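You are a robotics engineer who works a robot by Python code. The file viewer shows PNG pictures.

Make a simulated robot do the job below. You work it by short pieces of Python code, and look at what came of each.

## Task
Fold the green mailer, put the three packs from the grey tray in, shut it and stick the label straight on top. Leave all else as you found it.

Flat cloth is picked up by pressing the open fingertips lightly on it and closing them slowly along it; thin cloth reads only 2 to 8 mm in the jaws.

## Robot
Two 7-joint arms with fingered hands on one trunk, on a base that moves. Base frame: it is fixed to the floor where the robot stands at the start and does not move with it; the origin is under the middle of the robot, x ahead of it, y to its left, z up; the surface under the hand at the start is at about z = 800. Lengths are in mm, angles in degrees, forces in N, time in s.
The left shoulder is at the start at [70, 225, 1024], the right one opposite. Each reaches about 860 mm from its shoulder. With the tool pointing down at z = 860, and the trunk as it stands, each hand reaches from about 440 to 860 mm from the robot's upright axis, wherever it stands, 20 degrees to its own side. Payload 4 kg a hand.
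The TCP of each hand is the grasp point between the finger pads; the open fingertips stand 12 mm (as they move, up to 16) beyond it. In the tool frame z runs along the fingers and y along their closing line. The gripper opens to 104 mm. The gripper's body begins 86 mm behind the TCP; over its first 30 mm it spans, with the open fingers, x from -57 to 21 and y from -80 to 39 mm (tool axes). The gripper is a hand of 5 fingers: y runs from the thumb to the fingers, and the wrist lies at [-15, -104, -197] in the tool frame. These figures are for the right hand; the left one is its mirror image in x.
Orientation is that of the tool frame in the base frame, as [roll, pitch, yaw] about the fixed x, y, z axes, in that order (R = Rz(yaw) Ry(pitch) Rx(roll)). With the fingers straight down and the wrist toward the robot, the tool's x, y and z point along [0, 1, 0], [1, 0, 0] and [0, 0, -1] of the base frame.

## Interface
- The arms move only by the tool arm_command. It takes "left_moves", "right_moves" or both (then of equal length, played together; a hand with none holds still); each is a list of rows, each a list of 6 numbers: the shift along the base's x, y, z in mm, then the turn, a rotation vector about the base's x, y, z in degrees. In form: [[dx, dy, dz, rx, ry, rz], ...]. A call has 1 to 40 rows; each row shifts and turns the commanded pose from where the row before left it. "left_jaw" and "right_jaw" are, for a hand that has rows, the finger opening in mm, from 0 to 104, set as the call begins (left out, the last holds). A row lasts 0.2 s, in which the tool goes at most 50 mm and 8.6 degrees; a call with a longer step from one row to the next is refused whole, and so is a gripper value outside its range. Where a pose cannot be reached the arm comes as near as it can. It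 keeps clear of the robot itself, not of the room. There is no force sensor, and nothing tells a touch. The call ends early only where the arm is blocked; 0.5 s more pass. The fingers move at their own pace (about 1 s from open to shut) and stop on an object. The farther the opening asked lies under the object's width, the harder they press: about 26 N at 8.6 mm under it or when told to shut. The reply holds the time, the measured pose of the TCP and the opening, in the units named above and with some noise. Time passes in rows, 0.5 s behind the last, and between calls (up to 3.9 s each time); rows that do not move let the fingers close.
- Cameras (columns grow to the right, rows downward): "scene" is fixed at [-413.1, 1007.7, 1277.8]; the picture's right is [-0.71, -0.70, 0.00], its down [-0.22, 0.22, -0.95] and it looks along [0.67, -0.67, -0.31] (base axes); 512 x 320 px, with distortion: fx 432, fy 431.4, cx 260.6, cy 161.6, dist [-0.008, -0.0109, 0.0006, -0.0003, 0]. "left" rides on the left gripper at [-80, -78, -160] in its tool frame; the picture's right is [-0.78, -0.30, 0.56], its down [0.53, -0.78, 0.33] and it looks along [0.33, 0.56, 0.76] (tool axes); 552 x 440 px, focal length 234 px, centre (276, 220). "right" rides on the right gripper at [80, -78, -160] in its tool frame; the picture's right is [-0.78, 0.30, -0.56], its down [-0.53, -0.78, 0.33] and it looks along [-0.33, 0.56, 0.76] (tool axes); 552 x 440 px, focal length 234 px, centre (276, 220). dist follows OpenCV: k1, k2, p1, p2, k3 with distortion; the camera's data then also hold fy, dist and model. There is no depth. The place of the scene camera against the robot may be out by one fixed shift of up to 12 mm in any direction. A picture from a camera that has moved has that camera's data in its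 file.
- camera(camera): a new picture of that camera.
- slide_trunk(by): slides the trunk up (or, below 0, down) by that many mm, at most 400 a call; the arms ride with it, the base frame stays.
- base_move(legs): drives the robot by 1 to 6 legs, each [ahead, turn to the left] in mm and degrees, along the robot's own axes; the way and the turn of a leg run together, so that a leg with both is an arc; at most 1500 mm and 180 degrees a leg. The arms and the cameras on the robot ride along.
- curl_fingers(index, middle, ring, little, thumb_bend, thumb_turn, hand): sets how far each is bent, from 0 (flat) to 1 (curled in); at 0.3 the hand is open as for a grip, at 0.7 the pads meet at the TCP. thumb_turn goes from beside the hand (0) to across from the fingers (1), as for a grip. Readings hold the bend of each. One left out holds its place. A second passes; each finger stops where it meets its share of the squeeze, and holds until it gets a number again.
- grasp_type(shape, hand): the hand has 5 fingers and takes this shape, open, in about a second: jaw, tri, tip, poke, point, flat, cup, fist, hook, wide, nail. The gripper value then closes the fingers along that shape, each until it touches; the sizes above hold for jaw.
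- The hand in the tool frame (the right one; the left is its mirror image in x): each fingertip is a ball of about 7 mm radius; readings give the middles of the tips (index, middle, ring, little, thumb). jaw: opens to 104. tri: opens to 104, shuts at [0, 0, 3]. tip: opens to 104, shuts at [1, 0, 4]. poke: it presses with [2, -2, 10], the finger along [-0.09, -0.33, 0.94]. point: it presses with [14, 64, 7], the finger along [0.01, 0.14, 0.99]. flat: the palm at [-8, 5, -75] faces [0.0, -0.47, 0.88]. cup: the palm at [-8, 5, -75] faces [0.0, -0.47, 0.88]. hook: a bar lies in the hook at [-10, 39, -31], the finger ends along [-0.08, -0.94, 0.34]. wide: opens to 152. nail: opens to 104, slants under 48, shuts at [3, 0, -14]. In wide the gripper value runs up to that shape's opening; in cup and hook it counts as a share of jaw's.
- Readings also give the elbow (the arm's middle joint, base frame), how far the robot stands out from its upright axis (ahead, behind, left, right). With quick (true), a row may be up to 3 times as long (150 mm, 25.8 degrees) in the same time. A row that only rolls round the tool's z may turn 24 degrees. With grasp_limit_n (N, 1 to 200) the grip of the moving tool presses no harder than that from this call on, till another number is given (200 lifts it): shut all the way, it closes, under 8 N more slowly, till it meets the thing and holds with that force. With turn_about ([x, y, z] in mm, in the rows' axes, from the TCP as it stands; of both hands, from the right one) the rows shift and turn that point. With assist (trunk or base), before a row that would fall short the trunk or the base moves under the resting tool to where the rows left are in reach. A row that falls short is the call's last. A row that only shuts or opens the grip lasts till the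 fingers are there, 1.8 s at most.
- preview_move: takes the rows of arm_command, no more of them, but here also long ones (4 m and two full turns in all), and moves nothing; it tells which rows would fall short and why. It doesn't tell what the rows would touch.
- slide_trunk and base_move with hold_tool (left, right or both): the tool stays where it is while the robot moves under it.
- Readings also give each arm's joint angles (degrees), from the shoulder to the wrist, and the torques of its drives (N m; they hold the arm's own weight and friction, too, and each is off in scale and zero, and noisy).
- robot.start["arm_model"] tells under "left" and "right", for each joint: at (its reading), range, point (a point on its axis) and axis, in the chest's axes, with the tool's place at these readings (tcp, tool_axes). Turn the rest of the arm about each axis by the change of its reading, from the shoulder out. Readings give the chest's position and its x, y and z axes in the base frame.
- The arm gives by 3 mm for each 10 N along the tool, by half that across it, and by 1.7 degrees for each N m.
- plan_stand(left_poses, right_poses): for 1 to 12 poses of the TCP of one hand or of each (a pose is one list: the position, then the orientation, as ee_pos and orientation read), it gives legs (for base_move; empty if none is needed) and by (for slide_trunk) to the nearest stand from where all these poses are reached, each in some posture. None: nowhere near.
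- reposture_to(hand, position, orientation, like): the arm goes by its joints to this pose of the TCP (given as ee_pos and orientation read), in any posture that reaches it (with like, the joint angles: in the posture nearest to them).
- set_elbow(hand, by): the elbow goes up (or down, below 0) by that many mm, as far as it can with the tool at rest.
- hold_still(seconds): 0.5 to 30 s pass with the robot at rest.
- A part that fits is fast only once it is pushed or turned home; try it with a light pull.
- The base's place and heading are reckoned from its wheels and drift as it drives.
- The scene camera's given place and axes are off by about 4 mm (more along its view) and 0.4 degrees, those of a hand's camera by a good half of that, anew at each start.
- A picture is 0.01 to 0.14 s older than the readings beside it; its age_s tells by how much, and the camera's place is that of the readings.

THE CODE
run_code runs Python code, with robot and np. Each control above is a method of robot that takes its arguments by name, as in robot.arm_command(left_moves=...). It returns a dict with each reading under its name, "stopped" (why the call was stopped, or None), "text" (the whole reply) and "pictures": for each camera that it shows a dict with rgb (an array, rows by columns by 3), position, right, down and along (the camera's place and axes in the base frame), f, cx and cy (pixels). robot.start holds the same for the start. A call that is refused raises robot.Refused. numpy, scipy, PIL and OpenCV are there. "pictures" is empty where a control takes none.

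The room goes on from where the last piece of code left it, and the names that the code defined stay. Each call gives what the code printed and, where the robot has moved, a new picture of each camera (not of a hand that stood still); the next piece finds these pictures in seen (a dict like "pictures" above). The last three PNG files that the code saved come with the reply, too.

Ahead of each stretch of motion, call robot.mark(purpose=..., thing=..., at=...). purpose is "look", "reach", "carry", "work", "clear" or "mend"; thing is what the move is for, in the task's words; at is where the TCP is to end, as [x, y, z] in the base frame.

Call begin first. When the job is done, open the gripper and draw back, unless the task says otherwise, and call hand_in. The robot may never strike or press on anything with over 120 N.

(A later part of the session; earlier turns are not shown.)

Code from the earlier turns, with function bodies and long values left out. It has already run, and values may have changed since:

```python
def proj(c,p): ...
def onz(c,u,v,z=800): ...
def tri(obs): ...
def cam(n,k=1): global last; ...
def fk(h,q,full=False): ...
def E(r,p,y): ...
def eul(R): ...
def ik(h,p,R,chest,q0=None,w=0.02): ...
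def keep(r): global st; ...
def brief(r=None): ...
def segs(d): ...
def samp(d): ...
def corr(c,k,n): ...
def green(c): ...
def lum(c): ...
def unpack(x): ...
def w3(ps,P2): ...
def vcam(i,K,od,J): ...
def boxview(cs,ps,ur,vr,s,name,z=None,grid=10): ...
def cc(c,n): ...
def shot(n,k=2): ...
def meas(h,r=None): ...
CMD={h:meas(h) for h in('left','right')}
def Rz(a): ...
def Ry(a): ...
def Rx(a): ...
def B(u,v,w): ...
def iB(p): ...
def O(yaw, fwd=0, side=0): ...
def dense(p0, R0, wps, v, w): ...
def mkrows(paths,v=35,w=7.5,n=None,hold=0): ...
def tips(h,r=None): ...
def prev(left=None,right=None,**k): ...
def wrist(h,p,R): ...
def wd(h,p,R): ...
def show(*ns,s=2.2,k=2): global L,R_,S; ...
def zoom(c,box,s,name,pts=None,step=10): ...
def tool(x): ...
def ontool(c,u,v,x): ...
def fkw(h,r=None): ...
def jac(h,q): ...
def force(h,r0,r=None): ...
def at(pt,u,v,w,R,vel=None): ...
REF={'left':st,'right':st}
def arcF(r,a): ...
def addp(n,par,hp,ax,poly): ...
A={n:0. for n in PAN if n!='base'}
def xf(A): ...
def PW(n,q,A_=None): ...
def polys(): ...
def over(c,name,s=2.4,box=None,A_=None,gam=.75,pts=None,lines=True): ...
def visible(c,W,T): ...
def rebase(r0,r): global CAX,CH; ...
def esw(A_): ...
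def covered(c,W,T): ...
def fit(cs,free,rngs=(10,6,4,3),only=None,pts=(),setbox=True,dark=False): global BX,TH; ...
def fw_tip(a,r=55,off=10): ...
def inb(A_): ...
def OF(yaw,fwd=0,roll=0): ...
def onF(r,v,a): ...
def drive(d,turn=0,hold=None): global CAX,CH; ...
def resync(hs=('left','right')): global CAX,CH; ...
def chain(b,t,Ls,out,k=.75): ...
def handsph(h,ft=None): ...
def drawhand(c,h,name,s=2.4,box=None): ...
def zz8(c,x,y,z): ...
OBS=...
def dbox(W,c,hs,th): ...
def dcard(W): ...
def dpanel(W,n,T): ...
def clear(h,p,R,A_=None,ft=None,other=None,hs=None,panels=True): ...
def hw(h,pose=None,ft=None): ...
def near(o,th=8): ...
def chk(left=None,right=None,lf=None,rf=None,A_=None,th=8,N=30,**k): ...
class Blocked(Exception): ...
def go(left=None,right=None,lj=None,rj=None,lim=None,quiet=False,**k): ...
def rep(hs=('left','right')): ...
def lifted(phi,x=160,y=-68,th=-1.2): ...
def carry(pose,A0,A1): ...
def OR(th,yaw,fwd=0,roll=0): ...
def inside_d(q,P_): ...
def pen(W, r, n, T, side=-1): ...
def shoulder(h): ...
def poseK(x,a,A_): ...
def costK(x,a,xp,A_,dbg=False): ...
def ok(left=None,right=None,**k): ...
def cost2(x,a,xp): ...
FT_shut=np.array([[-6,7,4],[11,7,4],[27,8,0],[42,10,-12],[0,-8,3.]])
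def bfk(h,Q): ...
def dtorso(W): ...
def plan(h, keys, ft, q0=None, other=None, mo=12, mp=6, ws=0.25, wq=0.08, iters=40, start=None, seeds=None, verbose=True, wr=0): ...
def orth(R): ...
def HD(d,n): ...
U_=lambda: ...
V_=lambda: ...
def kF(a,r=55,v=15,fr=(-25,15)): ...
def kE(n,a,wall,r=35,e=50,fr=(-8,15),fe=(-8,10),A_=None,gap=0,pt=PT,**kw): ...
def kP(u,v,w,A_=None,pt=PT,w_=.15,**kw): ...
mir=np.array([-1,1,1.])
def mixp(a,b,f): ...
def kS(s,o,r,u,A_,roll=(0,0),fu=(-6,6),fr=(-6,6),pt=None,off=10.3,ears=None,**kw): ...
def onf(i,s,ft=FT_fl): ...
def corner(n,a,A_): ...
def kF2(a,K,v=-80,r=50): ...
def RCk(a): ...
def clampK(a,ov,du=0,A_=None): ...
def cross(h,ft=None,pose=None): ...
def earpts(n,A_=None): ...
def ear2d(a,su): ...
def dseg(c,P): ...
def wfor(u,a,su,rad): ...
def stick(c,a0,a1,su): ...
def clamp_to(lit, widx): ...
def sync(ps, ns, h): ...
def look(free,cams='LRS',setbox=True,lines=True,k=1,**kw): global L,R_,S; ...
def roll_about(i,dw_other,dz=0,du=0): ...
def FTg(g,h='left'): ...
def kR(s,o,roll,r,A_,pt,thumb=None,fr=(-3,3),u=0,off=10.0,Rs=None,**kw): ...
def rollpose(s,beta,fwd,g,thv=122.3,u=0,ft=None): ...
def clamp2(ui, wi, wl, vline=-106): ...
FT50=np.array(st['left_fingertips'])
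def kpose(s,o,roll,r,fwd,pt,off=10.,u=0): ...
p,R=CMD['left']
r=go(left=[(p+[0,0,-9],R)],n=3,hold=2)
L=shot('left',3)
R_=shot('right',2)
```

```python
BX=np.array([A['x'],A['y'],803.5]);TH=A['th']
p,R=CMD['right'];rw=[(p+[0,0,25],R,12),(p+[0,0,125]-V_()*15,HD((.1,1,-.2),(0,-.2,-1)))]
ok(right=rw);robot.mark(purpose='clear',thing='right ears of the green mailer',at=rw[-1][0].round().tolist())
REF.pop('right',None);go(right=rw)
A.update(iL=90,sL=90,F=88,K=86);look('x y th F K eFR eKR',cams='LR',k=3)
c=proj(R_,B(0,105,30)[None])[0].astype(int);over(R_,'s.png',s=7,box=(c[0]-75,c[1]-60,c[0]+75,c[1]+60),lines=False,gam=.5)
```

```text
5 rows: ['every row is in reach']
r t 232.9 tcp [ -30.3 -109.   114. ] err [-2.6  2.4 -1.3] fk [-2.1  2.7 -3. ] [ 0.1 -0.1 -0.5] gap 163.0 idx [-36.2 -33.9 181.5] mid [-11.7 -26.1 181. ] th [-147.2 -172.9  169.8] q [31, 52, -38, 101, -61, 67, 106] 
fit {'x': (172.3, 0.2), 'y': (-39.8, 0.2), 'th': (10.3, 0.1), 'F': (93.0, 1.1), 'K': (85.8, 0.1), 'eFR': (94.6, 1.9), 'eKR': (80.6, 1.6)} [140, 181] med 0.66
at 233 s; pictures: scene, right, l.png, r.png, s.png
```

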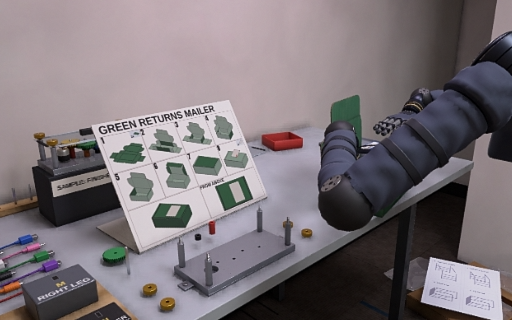

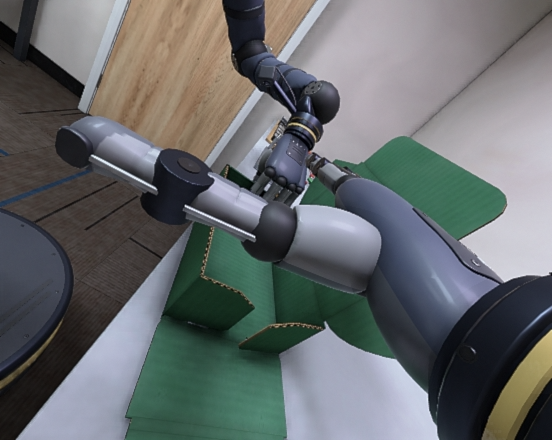

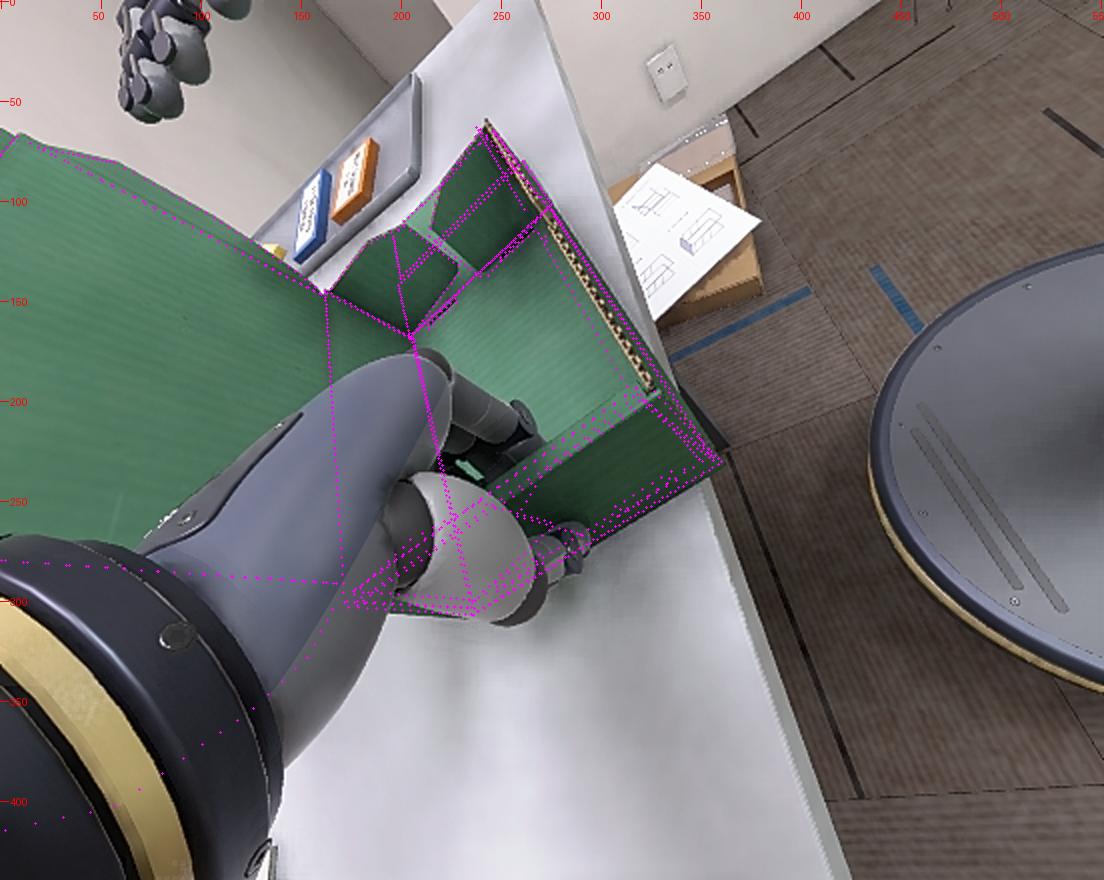

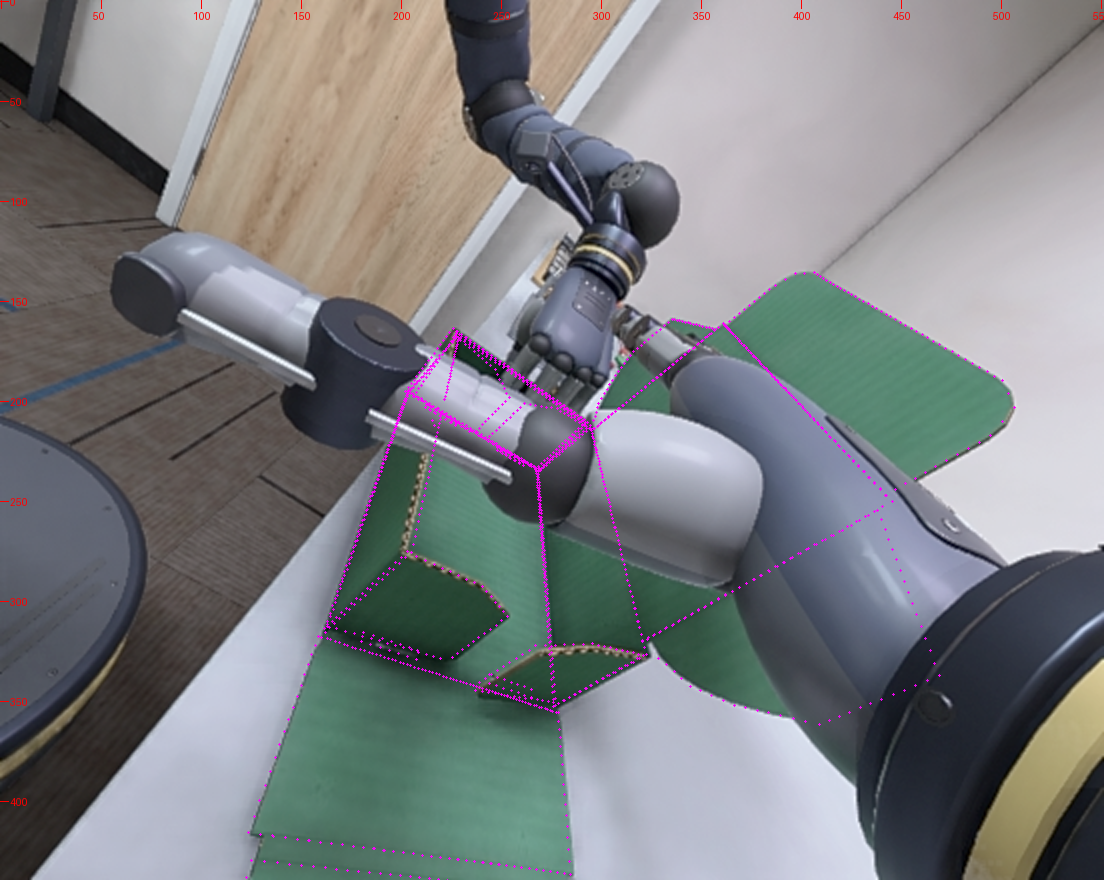

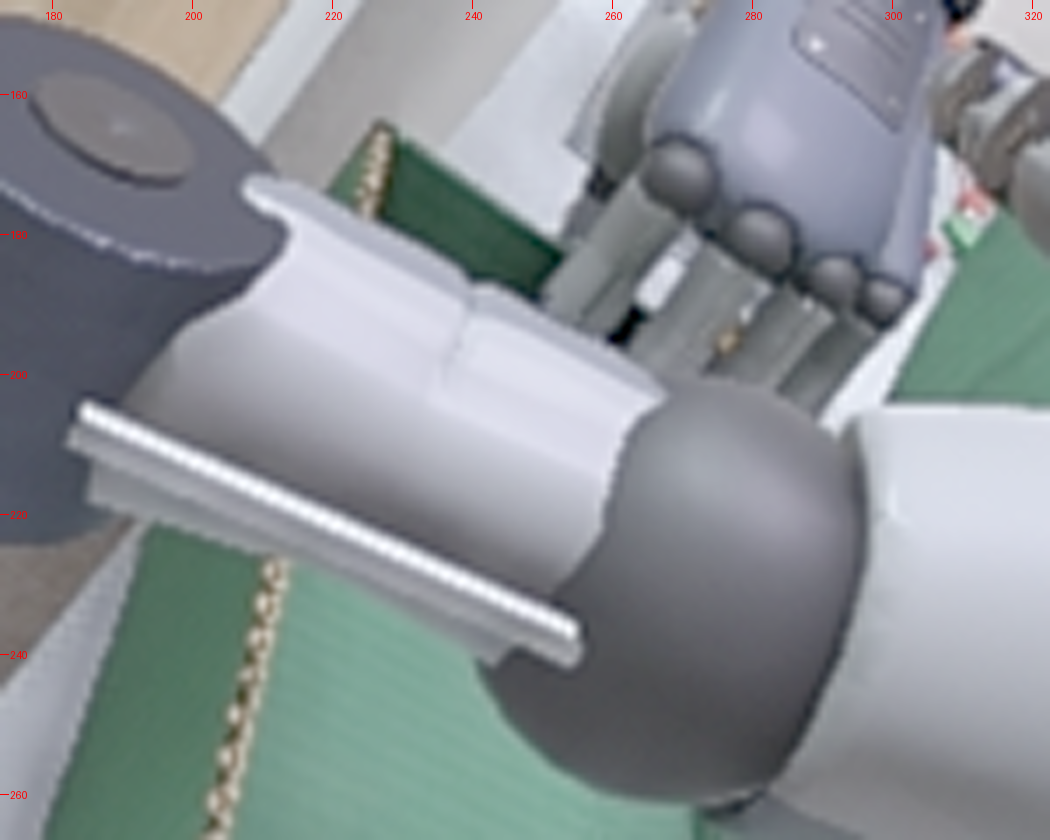

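```python
print(near(clear('right',*CMD['right'],ft=FTg(104,'right')),25))
robot.mark(purpose='reach',thing='right side wall of the green mailer',at=[40,-290,790])
keep(robot.grasp_type(shape='jaw',hand='right'));print(st['right_fingertips'],st['right_bend'])
R_=shot('right',4)
c=proj(R_,B(0,105,30)[None])[0].astype(int);over(R_,'s.png',s=7,box=(c[0]-75,c[1]-60,c[0]+75,c[1]+60),lines=False,gam=.5)
```

```text
{}
[[6.6, 56.7, 3.1], [-11.5, 62.6, 4.3], [-28.9, 63.8, -1.2], [-45.1, 60.3, -21.1], [8.6, -62.4, 0.7]] [0.31, 0.28, 0.27, 0.25, 0.22, 0.95]
at 234 s; pictures: scene, right, s.png
```

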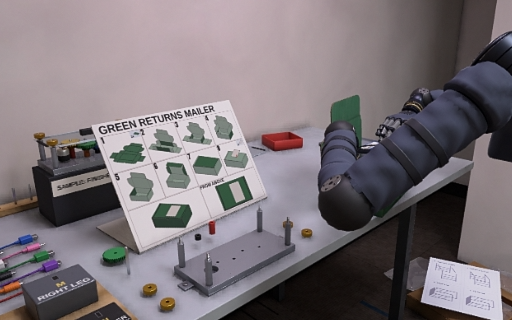

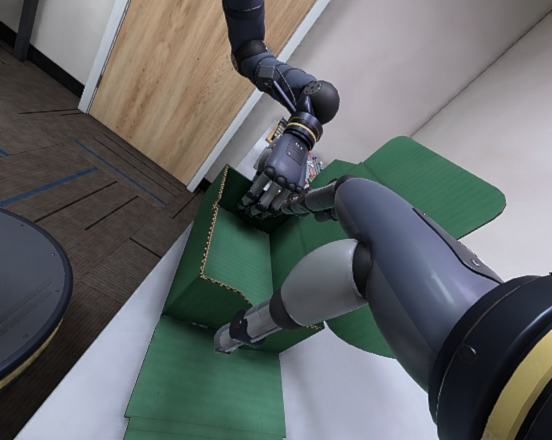

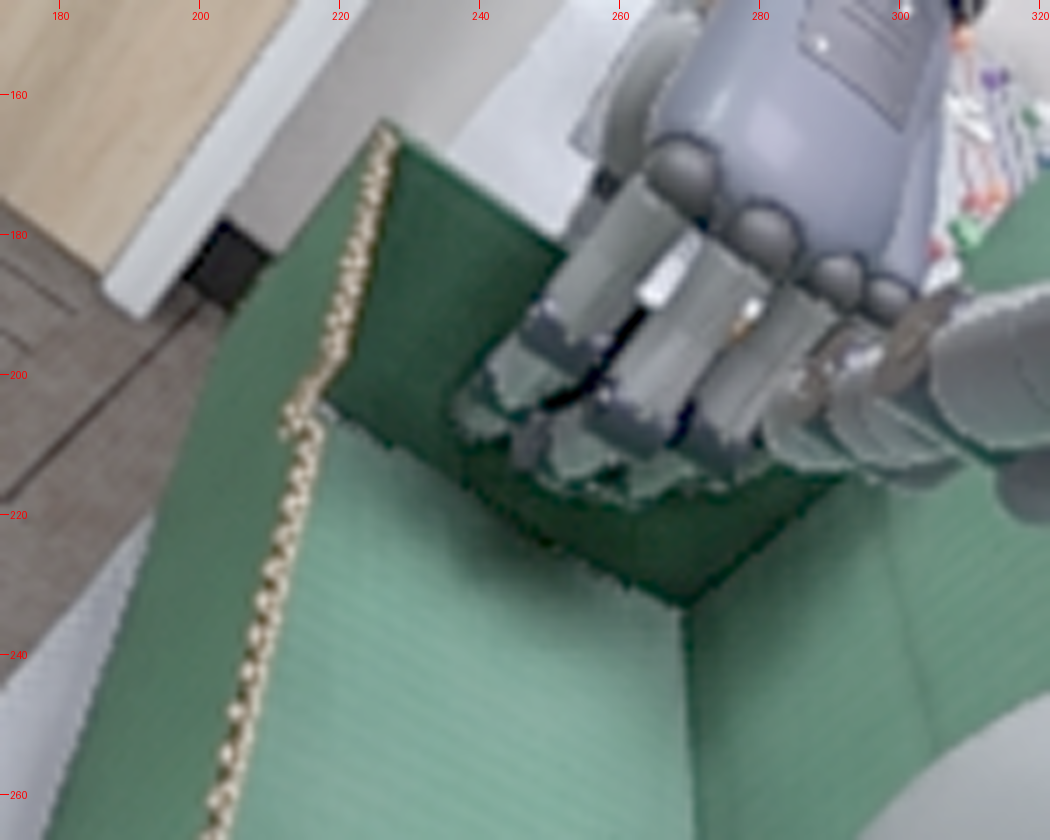

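```python
A.update(F=89,eFR=96,eKR=81);Aold=dict(A);BXo,THo=BX.copy(),TH
pin=meas('left')[0];dth=-9-TH
BXn=pin+Rz(dth)@(BX-pin)+[-4,0,0];print(BXn,pin)
BX,TH=BXn,-9.;A8={**A,'x':BX[0],'y':BX[1],'th':TH}
FT50R=FT50*mir;PIr,PMr,PTr=FT50R[0],FT50R[1],FT50R[4]
HL=(B(-8,20,1.5),O(5,0));LH=hw('left',(B(-8,20,11),HL[1]),FT_shut)
print(near(clear('left',B(-8,20,11),HL[1],A8,ft=FT_shut),20))
def kI(o,roll,r,u,pt,**kw):return kS('R',o,78.4+r,u,A8,roll=(roll,0),pt=pt,fu=(-5,8),fr=(-5,3),**kw)
keys=[kI(0,0,54,-50,PIr,off=15),kI(12,0,54,-48,PIr),kI(28,2,54,-42,PIr),kI(45,5,54,-32,PIr),kI(65,8,54,-22,PIr),kI(88,15,52,0,PMr,R=O(180,47),wR=.4)]
out=[]
for R0 in(O(125,100,0),O(150,80,25)):
    seeds=[mixp((0,R0),(0,O(180,47)),f)[1] for f in(0,.15,.3,.5,.75,1)]
    out.append(plan('right',keys,FT50R,other=LH,seeds=seeds,q0=[-20,40,-40,90,-30,50,60],iters=25,mp=4,ws=.15))
BX,TH=BXo,THo
```

```text
[130.17728273 -43.37631112 803.5       ] [142.8  70.7 832.4]
{'table': (2.2, 'idx3'), 'base': (-0.3, 'idx3')}
cost 51.6
0 pt [ -48. -249.  -15.] e 0.6 dir [0.45 0.23 0.86] palm [ 0.7  0.5 -0.5] q [-14, 17, -6, 46, 3, 107, 24] {'iR': (-2.8, 'mid3')}
1 pt [ -53. -248.   17.] e 1.2 dir [0.42 0.37 0.83] palm [ 0.62  0.54 -0.56] q [-21, 24, -6, 62, 0, 98, 26] {'iR': (-4.1, 'idx2')}
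2 pt [ -47. -236.   56.] e 0.7 dir [0.4  0.54 0.74] palm [ 0.49  0.55 -0.67] q [-28, 33, -5, 79, -2, 85, 31] {'iR': (-2.2, 'idx2')}
3 pt [ -31. -211.   91.] e 0.0 dir [0.32 0.76 0.56] palm [ 0.34  0.46 -0.82] q [-31, 46, -4, 94, -7, 70, 38] {'iR': (-0.4, 'idx2')}
4 pt [ -21. -170.  119.] e 0.0 dir [0.19 0.92 0.36] palm [ 0.16  0.33 -0.93] q [-25, 61, -9, 104, -12, 58, 51] {'iR': (-0.0, 'idx3')}
5 pt [   4. -111.  133.] e 0.0 dir [0.01 0.99 0.16] palm [ 0.01  0.16 -0.99] q [-1, 64, -24, 109, -30, 52, 77] {'iR': (0.0, 'mid3')}
cost 42.7
0 pt [ -54. -249.  -15.] e 0.7 dir [0.46 0.4  0.79] palm [ 0.28  0.78 -0.56] q [-10, 27, -19, 45, 3, 107, 45] {'table': (5.9, 'lit3'), 'iR': (-2.4, 'idx2')}
1 pt [ -53. -249.   18.] e 1.1 dir [0.36 0.52 0.78] palm [ 0.14  0.79 -0.59] q [-11, 35, -21, 54, 1, 104, 50] {'table': (5.0, 'lit3'), 'iR': (-3.3, 'idx3')}
2 pt [ -35. -237.   56.] e 0.7 dir [0.27 0.7  0.66] palm [ 0.    0.69 -0.73] q [-13, 46, -21, 70, -3, 92, 55] {'iR': (-2.1, 'idx2')}
3 pt [ -24. -213.   93.] e 0.6 dir [0.18 0.83 0.53] palm [-0.01  0.54 -0.84] q [-14, 55, -19, 85, -7, 79, 56] {'iR': (-1.6, 'mid2')}
4 pt [ -14. -169.  115.] e 0.2 dir [0.11 0.93 0.35] palm [-0.05  0.35 -0.93] q [-11, 62, -20, 98, -14, 65, 64] {'iR': (-0.2, 'mid2')}
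5 pt [   1. -111.  131.] e 0.0 dir [0.01 0.99 0.16] palm [-0.01  0.16 -0.99] q [0, 65, -27, 109, -28, 52, 76] {'iR': (0.0, 'mid3')}
at 234 s; pictures: none, as the robot has not moved
```

```python
BX,TH=BXn,-9.
OBS['frame']=([520,150,745],[413,730,26],-1.2)
def kI2(o,roll,r,u,pt,dn=16,**kw):
    k=kI(o,roll,r,u,pt,**kw);R=xf(k['A'])['iR'][0];k['free'].append((R@[0,0,-1],0,dn));return k
keys=[kI2(0,0,50,-42,PIr,off=16,R=O(125,88),wR=.1),kI2(12,0,50,-42,PIr),kI2(28,2,52,-42,PIr),kI2(45,5,54,-38,PIr,dn=10),kI2(65,8,54,-26,PIr,dn=4),kI(88,15,52,0,PMr,R=O(180,47),wR=.4)]
seeds=[mixp((0,O(125,88)),(0,O(180,47)),f)[1] for f in(0,.1,.25,.45,.7,1)]
PSR,XSR,_=plan('right',keys,FT50R,other=LH,seeds=seeds,q0=[-20,40,-40,90,-30,50,60],iters=30,mp=4,ws=.2)
for p,R in PSR:print(wrist('right',p,R).round(),(p+R@PTr).round())
BX,TH=BXo,THo
```

```text
cost 34.4
0 pt [ -47. -245.  -27.] e 0.4 dir [0.57 0.38 0.73] palm [ 0.6   0.42 -0.68] q [-23, 20, -3, 60, -2, 91, 23] {'iR': (1.1, 'mid2')}
1 pt [ -47. -247.    4.] e 0.2 dir [0.55 0.48 0.68] palm [ 0.53  0.43 -0.73] q [-29, 26, -2, 73, -3, 83, 26] {'iR': (-0.1, 'mid2')}
2 pt [ -42. -239.   47.] e 0.1 dir [0.5  0.61 0.61] palm [ 0.45  0.42 -0.79] q [-35, 35, 0, 86, -5, 74, 30] {'iR': (3.3, 'idx2')}
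3 pt [ -38. -212.   88.] e 0.0 dir [0.4  0.77 0.5 ] palm [ 0.32  0.4  -0.86] q [-37, 46, 0, 99, -7, 64, 38] {'iR': (0.4, 'idx2')}
4 pt [ -26. -170.  119.] e 0.0 dir [0.24 0.91 0.34] palm [ 0.16  0.31 -0.94] q [-31, 60, -5, 108, -12, 54, 50] {'iR': (-0.0, 'idx3')}
5 pt [   2. -111.  131.] e 0.0 dir [0.   0.99 0.14] palm [ 0.    0.14 -0.99] q [-2, 64, -23, 109, -32, 52, 79] {'iR': (0.0, 'mid3')}
[-136. -386.  655.] [  42. -285.  711.]
[-131. -411.  702.] [  40. -291.  744.]
[-109. -436.  766.] [  45. -292.  788.]
[ -70. -446.  838.] [  53. -273.  832.]
[  -6. -436.  911.] [  72. -243.  868.]
[  80. -392.  972.] [  97. -197.  888.]
at 234 s; pictures: none, as the robot has not moved
```

```python
pl,Rl=CMD['left'];pl2=pl+[0,0,5.5]
lw=sync([(pl2,Rl),(pl2+[-4,0,0],Rz(dth)@Rl)],[4,7],'left')+[(pl2+[-4,0,0.01],Rz(dth)@Rl,.002)]
p0,R0=PSR[0];Rr=CMD['right'][1]
rw=[(np.array([95,-290,935.]),mixp((0,Rr),(0,R0),.3)[1]),(np.array([-30,-330,860.]),mixp((0,Rr),(0,R0),.7)[1]),(p0+[-62,-22,5],R0)]
chk(left=lw,right=rw,A_=A8,rf=FTg(80,'right'),th=15);chk(right=rw,rf=FTg(104,'right'),th=15);ok(left=lw,right=rw)
```

```text
chk left {'base': (14.5, 'idx3', 0.0), 'eKL': (-9.9, 'lit2', 0.37), 'eFL': (-0.9, 'idx3', 0.67), 'oL': (-8.5, 'lit3', 0.3), 'sL': (-10.6, 'lit2', 0.2), 'iL': (-10.2, 'lit2', 0.3)}
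 chk right {'lid': (-9.9, 'lit2', 0.0), 'tuck': (8.4, 'lit1', 0.0), 'flR': (-8.1, 'lit1', 0.0)}
 chk right {}
16 rows: ['every row is in reach']
at 234 s; pictures: scene
```

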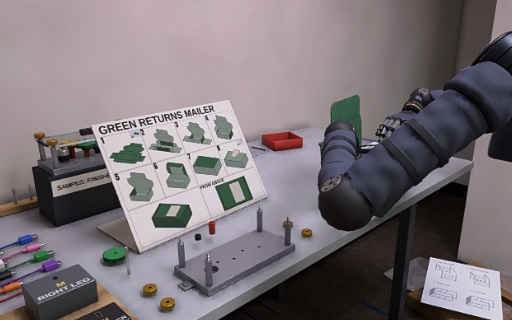

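```python
robot.mark(purpose='carry',thing='green mailer (turn it so the right side wall overhangs)',at=lw[-1][0].round().tolist())
REF.clear();go(left=lw,right=rw,rj=50);print(st['right_fingertips'],st['left_fingertips'])
A.update(A8);look('x y th F K eFR eKR',rngs=(16,10,6,4,3))
```

```text
l t 237.6 tcp [-12.1 116.1  30.6] err [2.1 0.1 0.6] fk [ 1.6  0.7 -3.2] [-0.1  0.1  0.1] gap 9.1 idx [-22.9 106.8  26.4] mid [ -4.8 103.4  28.5] th [-10.3 122.4  28.4] q [39, 38, -56, 106, 80, -72, -49] 
r t 237.6 tcp [-238.2 -225.5  -54.2] err [-1.6  3.6 -0.2] fk [ 0.2  3.7 -3.1] [ 0.  -0.1  0.2] gap 49.3 idx [-234.2 -219.   -21.9] mid [-229.3 -234.8  -23.1] th [-238.  -225.   -87.2] q [-29, 16, 9, 60, -11, 98, 29] 
[[5.6, 32.6, 3.4], [-11.0, 31.6, 3.9], [-27.4, 32.4, 0.2], [-40.9, 34.4, -12.1], [0.0, -32.9, 2.7]] [[-6.9, 12.5, 4.2], [11.3, 9.4, 2.1], [27.0, 10.3, -0.7], [42.4, 8.5, -12.3], [-0.5, -6.5, 2.2]]
fit {'x': (145.9, 0.2), 'y': (-39.8, 0.2), 'th': (0.2, 0.1), 'F': (90.8, 0.4), 'K': (84.7, 0.1), 'eFR': (95.7, 2.6), 'eKR': (76.4, 1.8)} [152, 144, 162] med 0.52
at 238 s; pictures: scene, right, left, l.png, r.png, s.png
```

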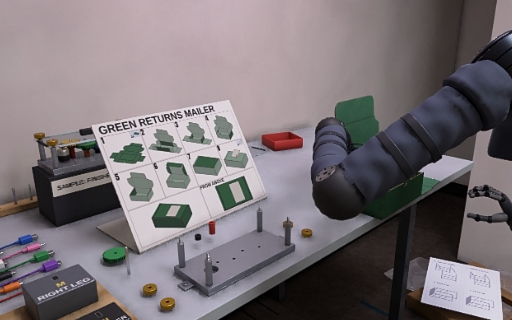

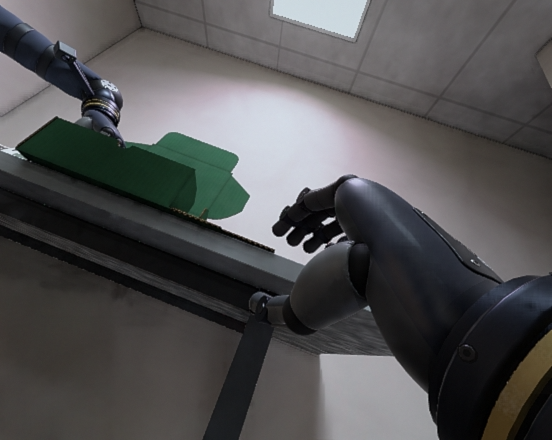

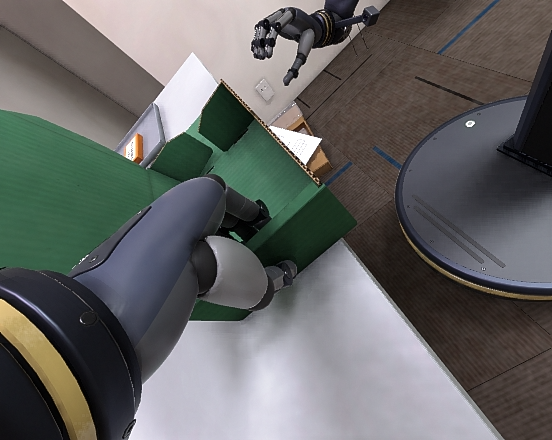

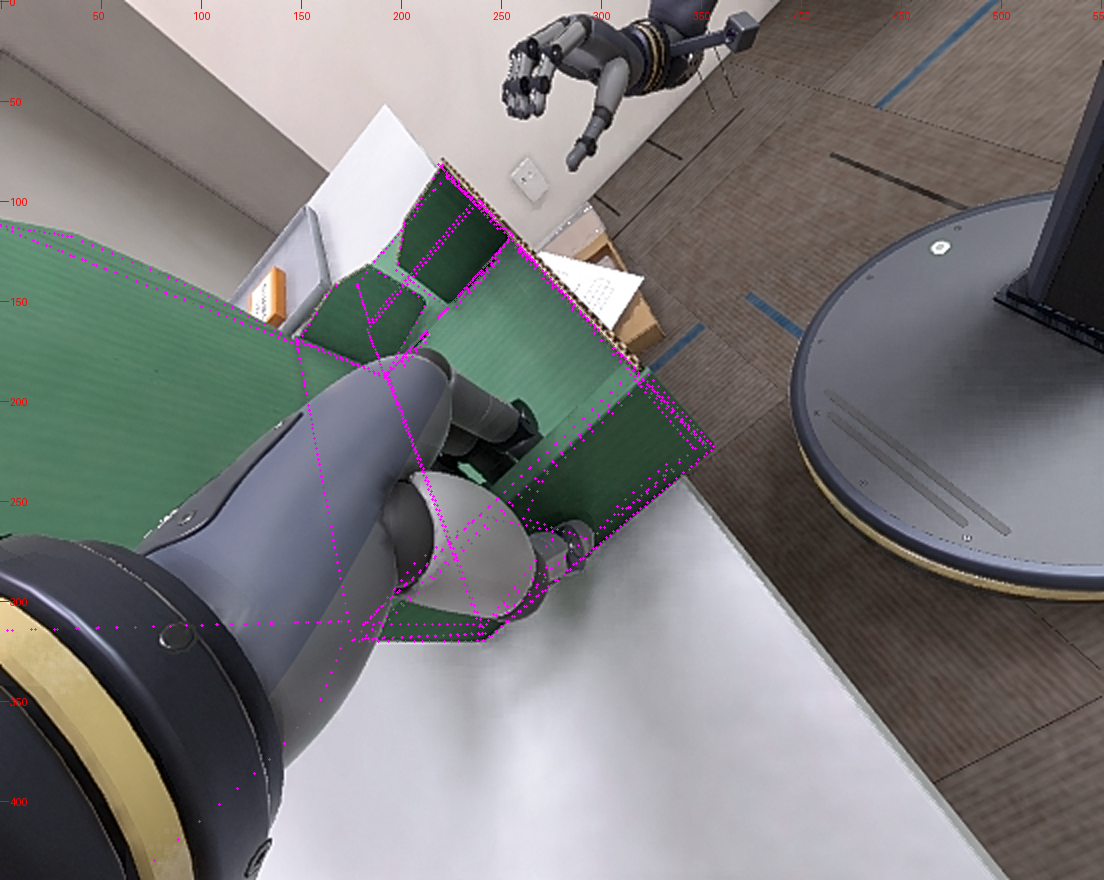

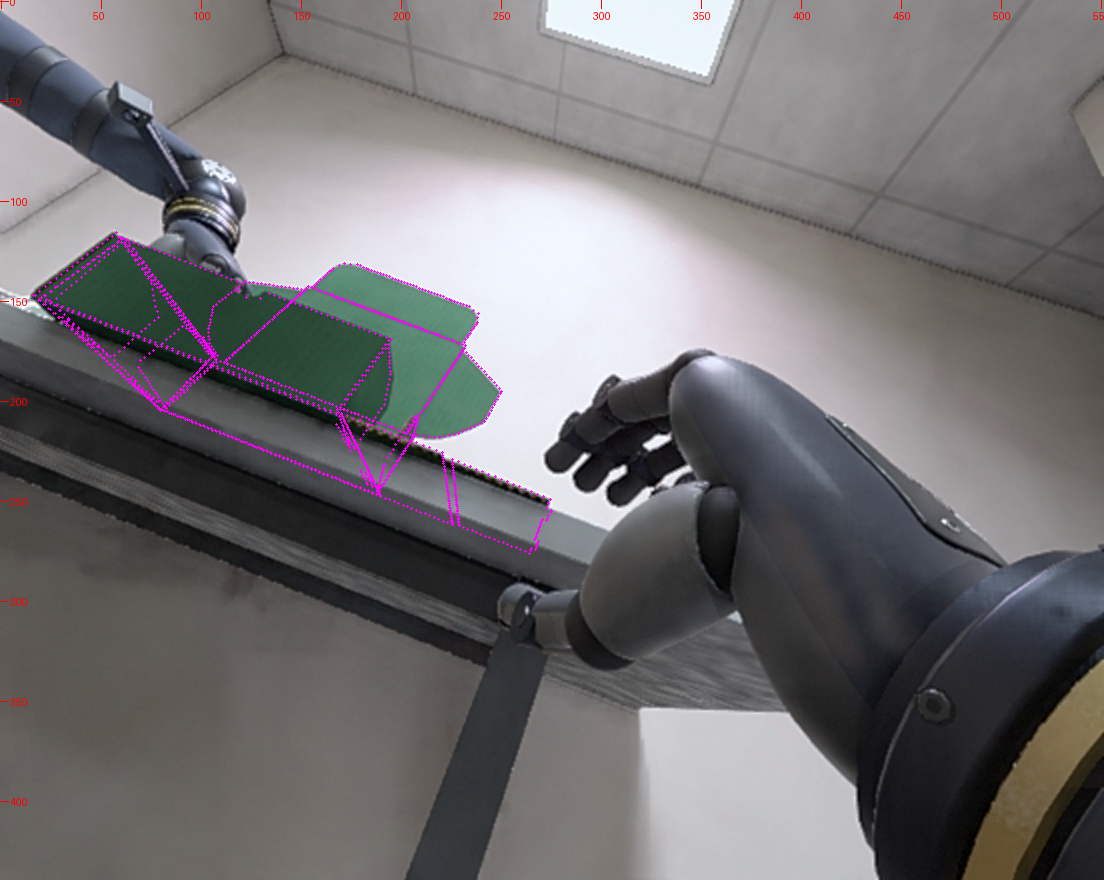

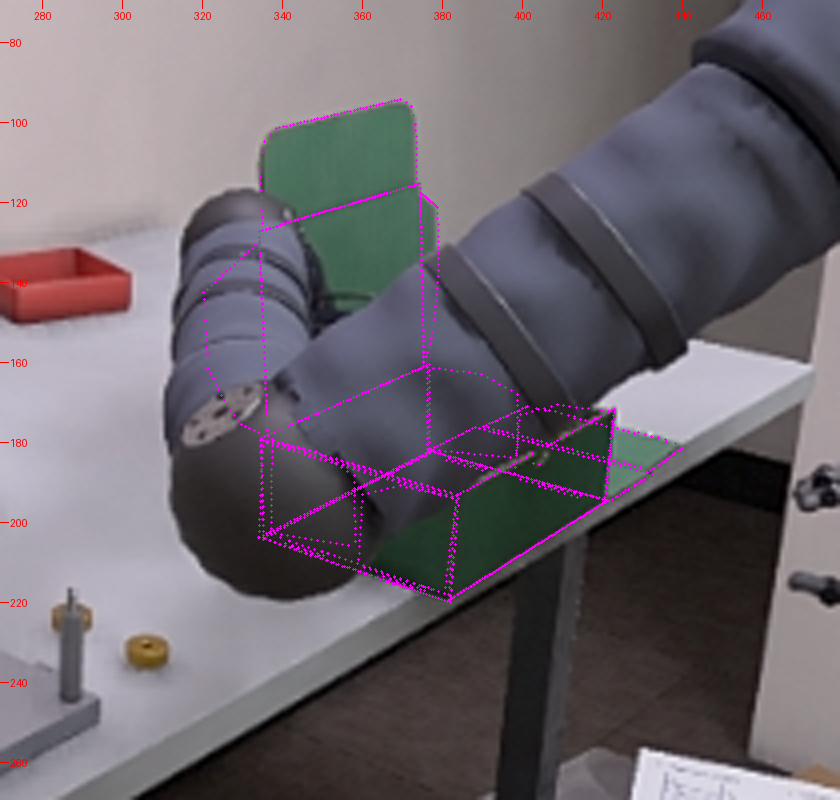

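```python
pl,Rl=CMD['left'];lw=[(pl+[10,0,0],Rz(-12)@Rl)]
ok(left=lw,n=6);go(left=lw,n=6,hold=1);print(st['left_fingertips'])
A.update(x=136,y=-40,th=-10);look('x y th F K eFR eKR',rngs=(16,10,6,4,3))
print(PW('iR',[[-66,-260]]))
```

```text
6 rows: ['every row is in reach']
l t 239.2 tcp [  2.8 112.   30.1] err [ 0.8 -0.   0.1] fk [ 1.5 -0.4 -2.6] [ 0.1 -0.   0.2] gap 9.2 idx [ -8.3 103.1  25.9] mid [ 8.6 98.9 29. ] th [  4.8 118.2  27.9] q [43, 35, -58, 100, 86, -78, -62] 
[[-6.9, 12.5, 4.2], [10.3, 10.0, 1.1], [25.9, 9.3, -1.2], [41.4, 9.5, -11.6], [-0.5, -6.5, 2.2]]
fit {'x': (133.3, 0.2), 'y': (-39.0, 0.2), 'th': (-11.3, 0.1), 'F': (90.7, 0.3), 'K': (84.6, 0.1), 'eFR': (93.0, 2.6), 'eKR': (77.5, 1.7)} [153, 137, 199] med 0.51
[[  17.74910563 -281.14468932  803.5       ]]
at 239 s; pictures: scene, left, l.png, r.png, s.png
```

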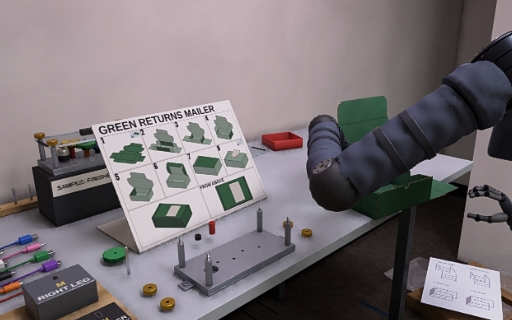

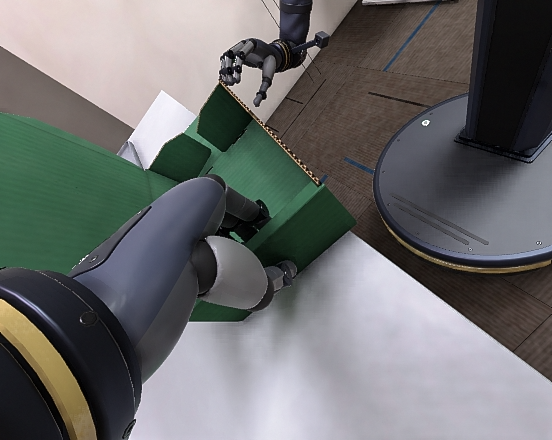

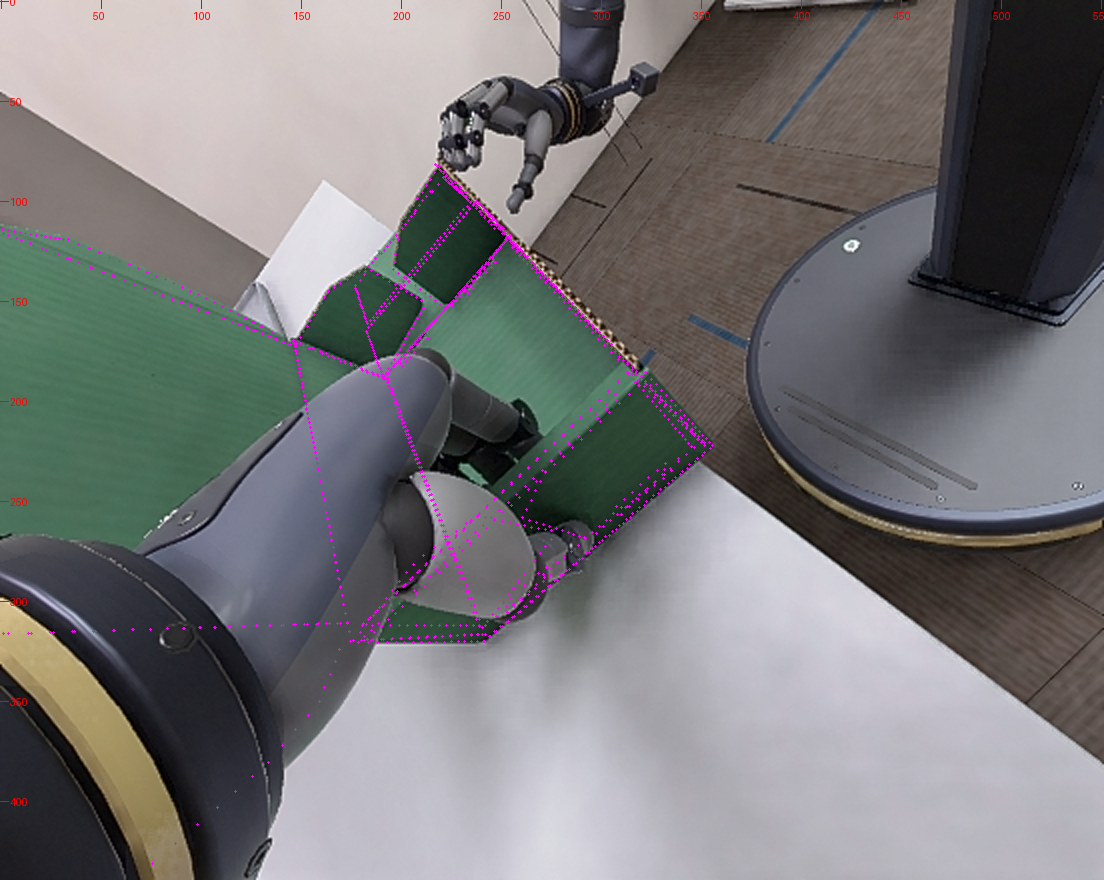

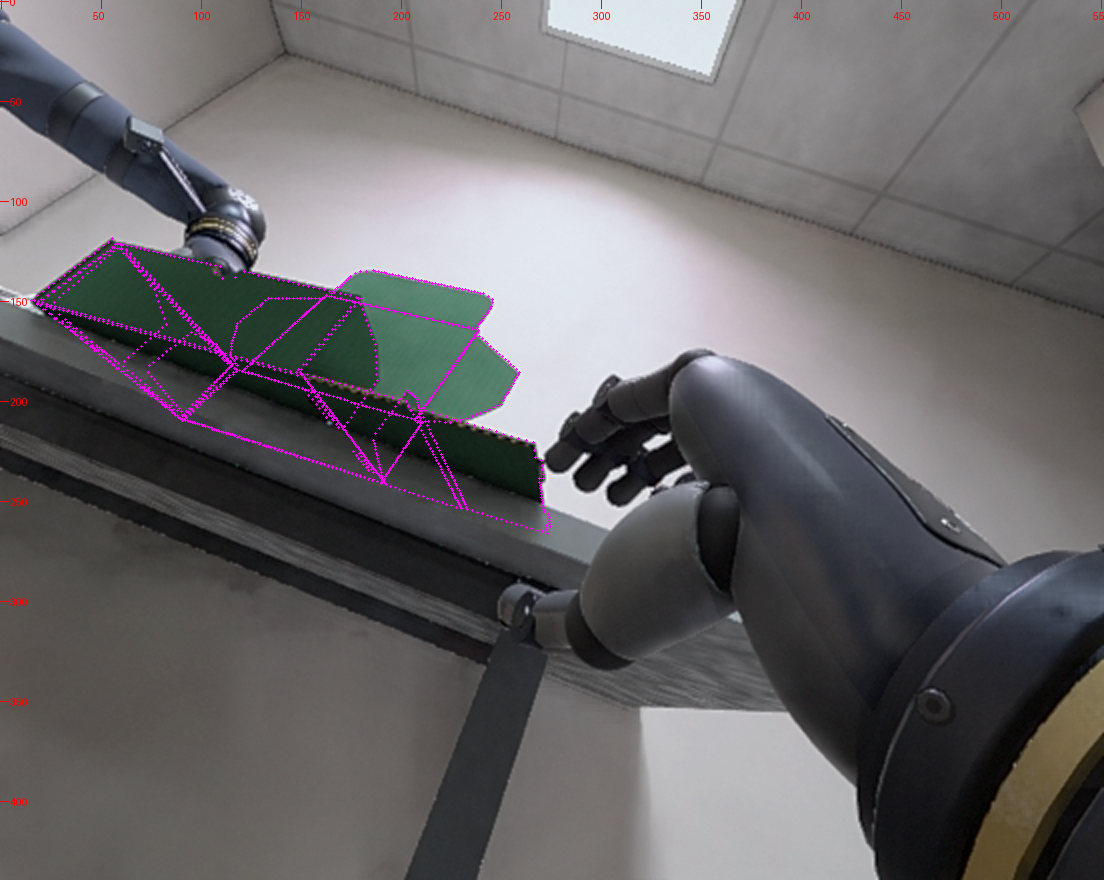

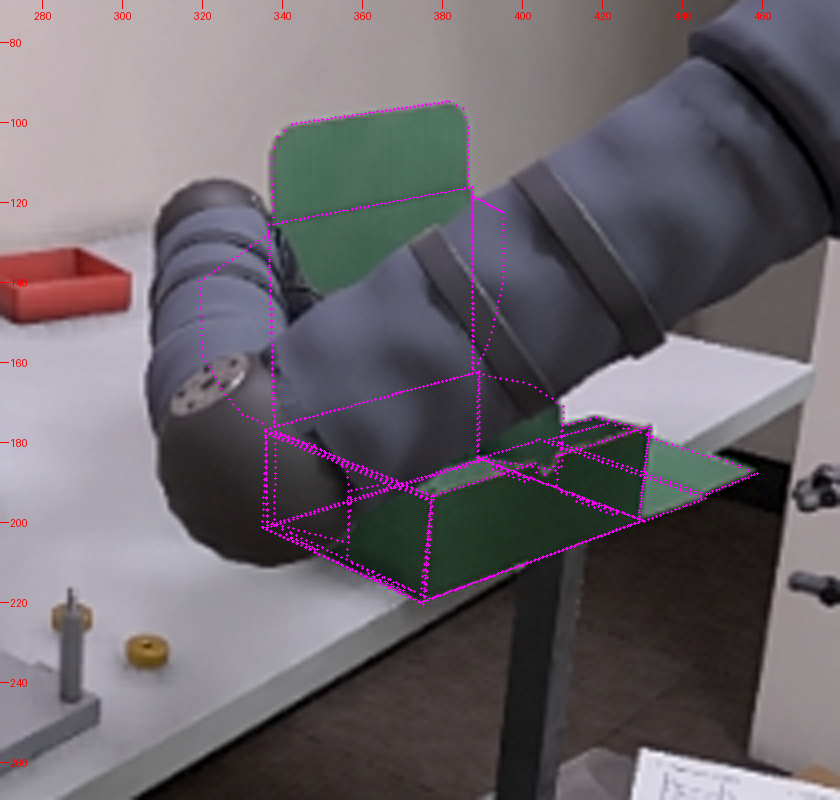

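```python
pl,Rl=CMD['left'];robot.mark(purpose='clear',thing='left side wall of the green mailer',at=(pl+[0,0,85]).round().tolist())
go(left=sync([(pl+[0,0,.01],Rl),(B(-6,101,33),O(-4,0))],[2,3],'left'),lj=52,lim=200,hold=2);print(st['left_fingertips'])
look('x y th F K',k=2);over(L,'r.png',s=5,box=(200,140,400,340),lines=False,gam=.55)
```

```text
l t 242.2 tcp [ -3.2 100.1  32.5] err [ 2.6 -1.5 -0.5] fk [ 2.   0.3 -3.8] [ 0.1  0.2 -0.2] gap 51.7 idx [-11.5  67.2  28.5] mid [ 6.1 66.4 28.5] th [ -0.8 133.9  29.4] q [42, 35, -57, 102, 82, -75, -54] 
[[-5.9, 33.4, 4.0], [11.8, 32.9, 3.9], [28.0, 32.9, -0.2], [42.3, 35.3, -12.5], [-0.1, -33.9, 3.2]]
fit {'x': (134.4, 0.2), 'y': (-39.6, 0.2), 'th': (-11.1, 0.1), 'F': (89.9, 0.4), 'K': (85.1, 0.1)} [163, 137, 194] med 0.61
at 242 s; pictures: scene, left, l.png, s.png, r.png
```

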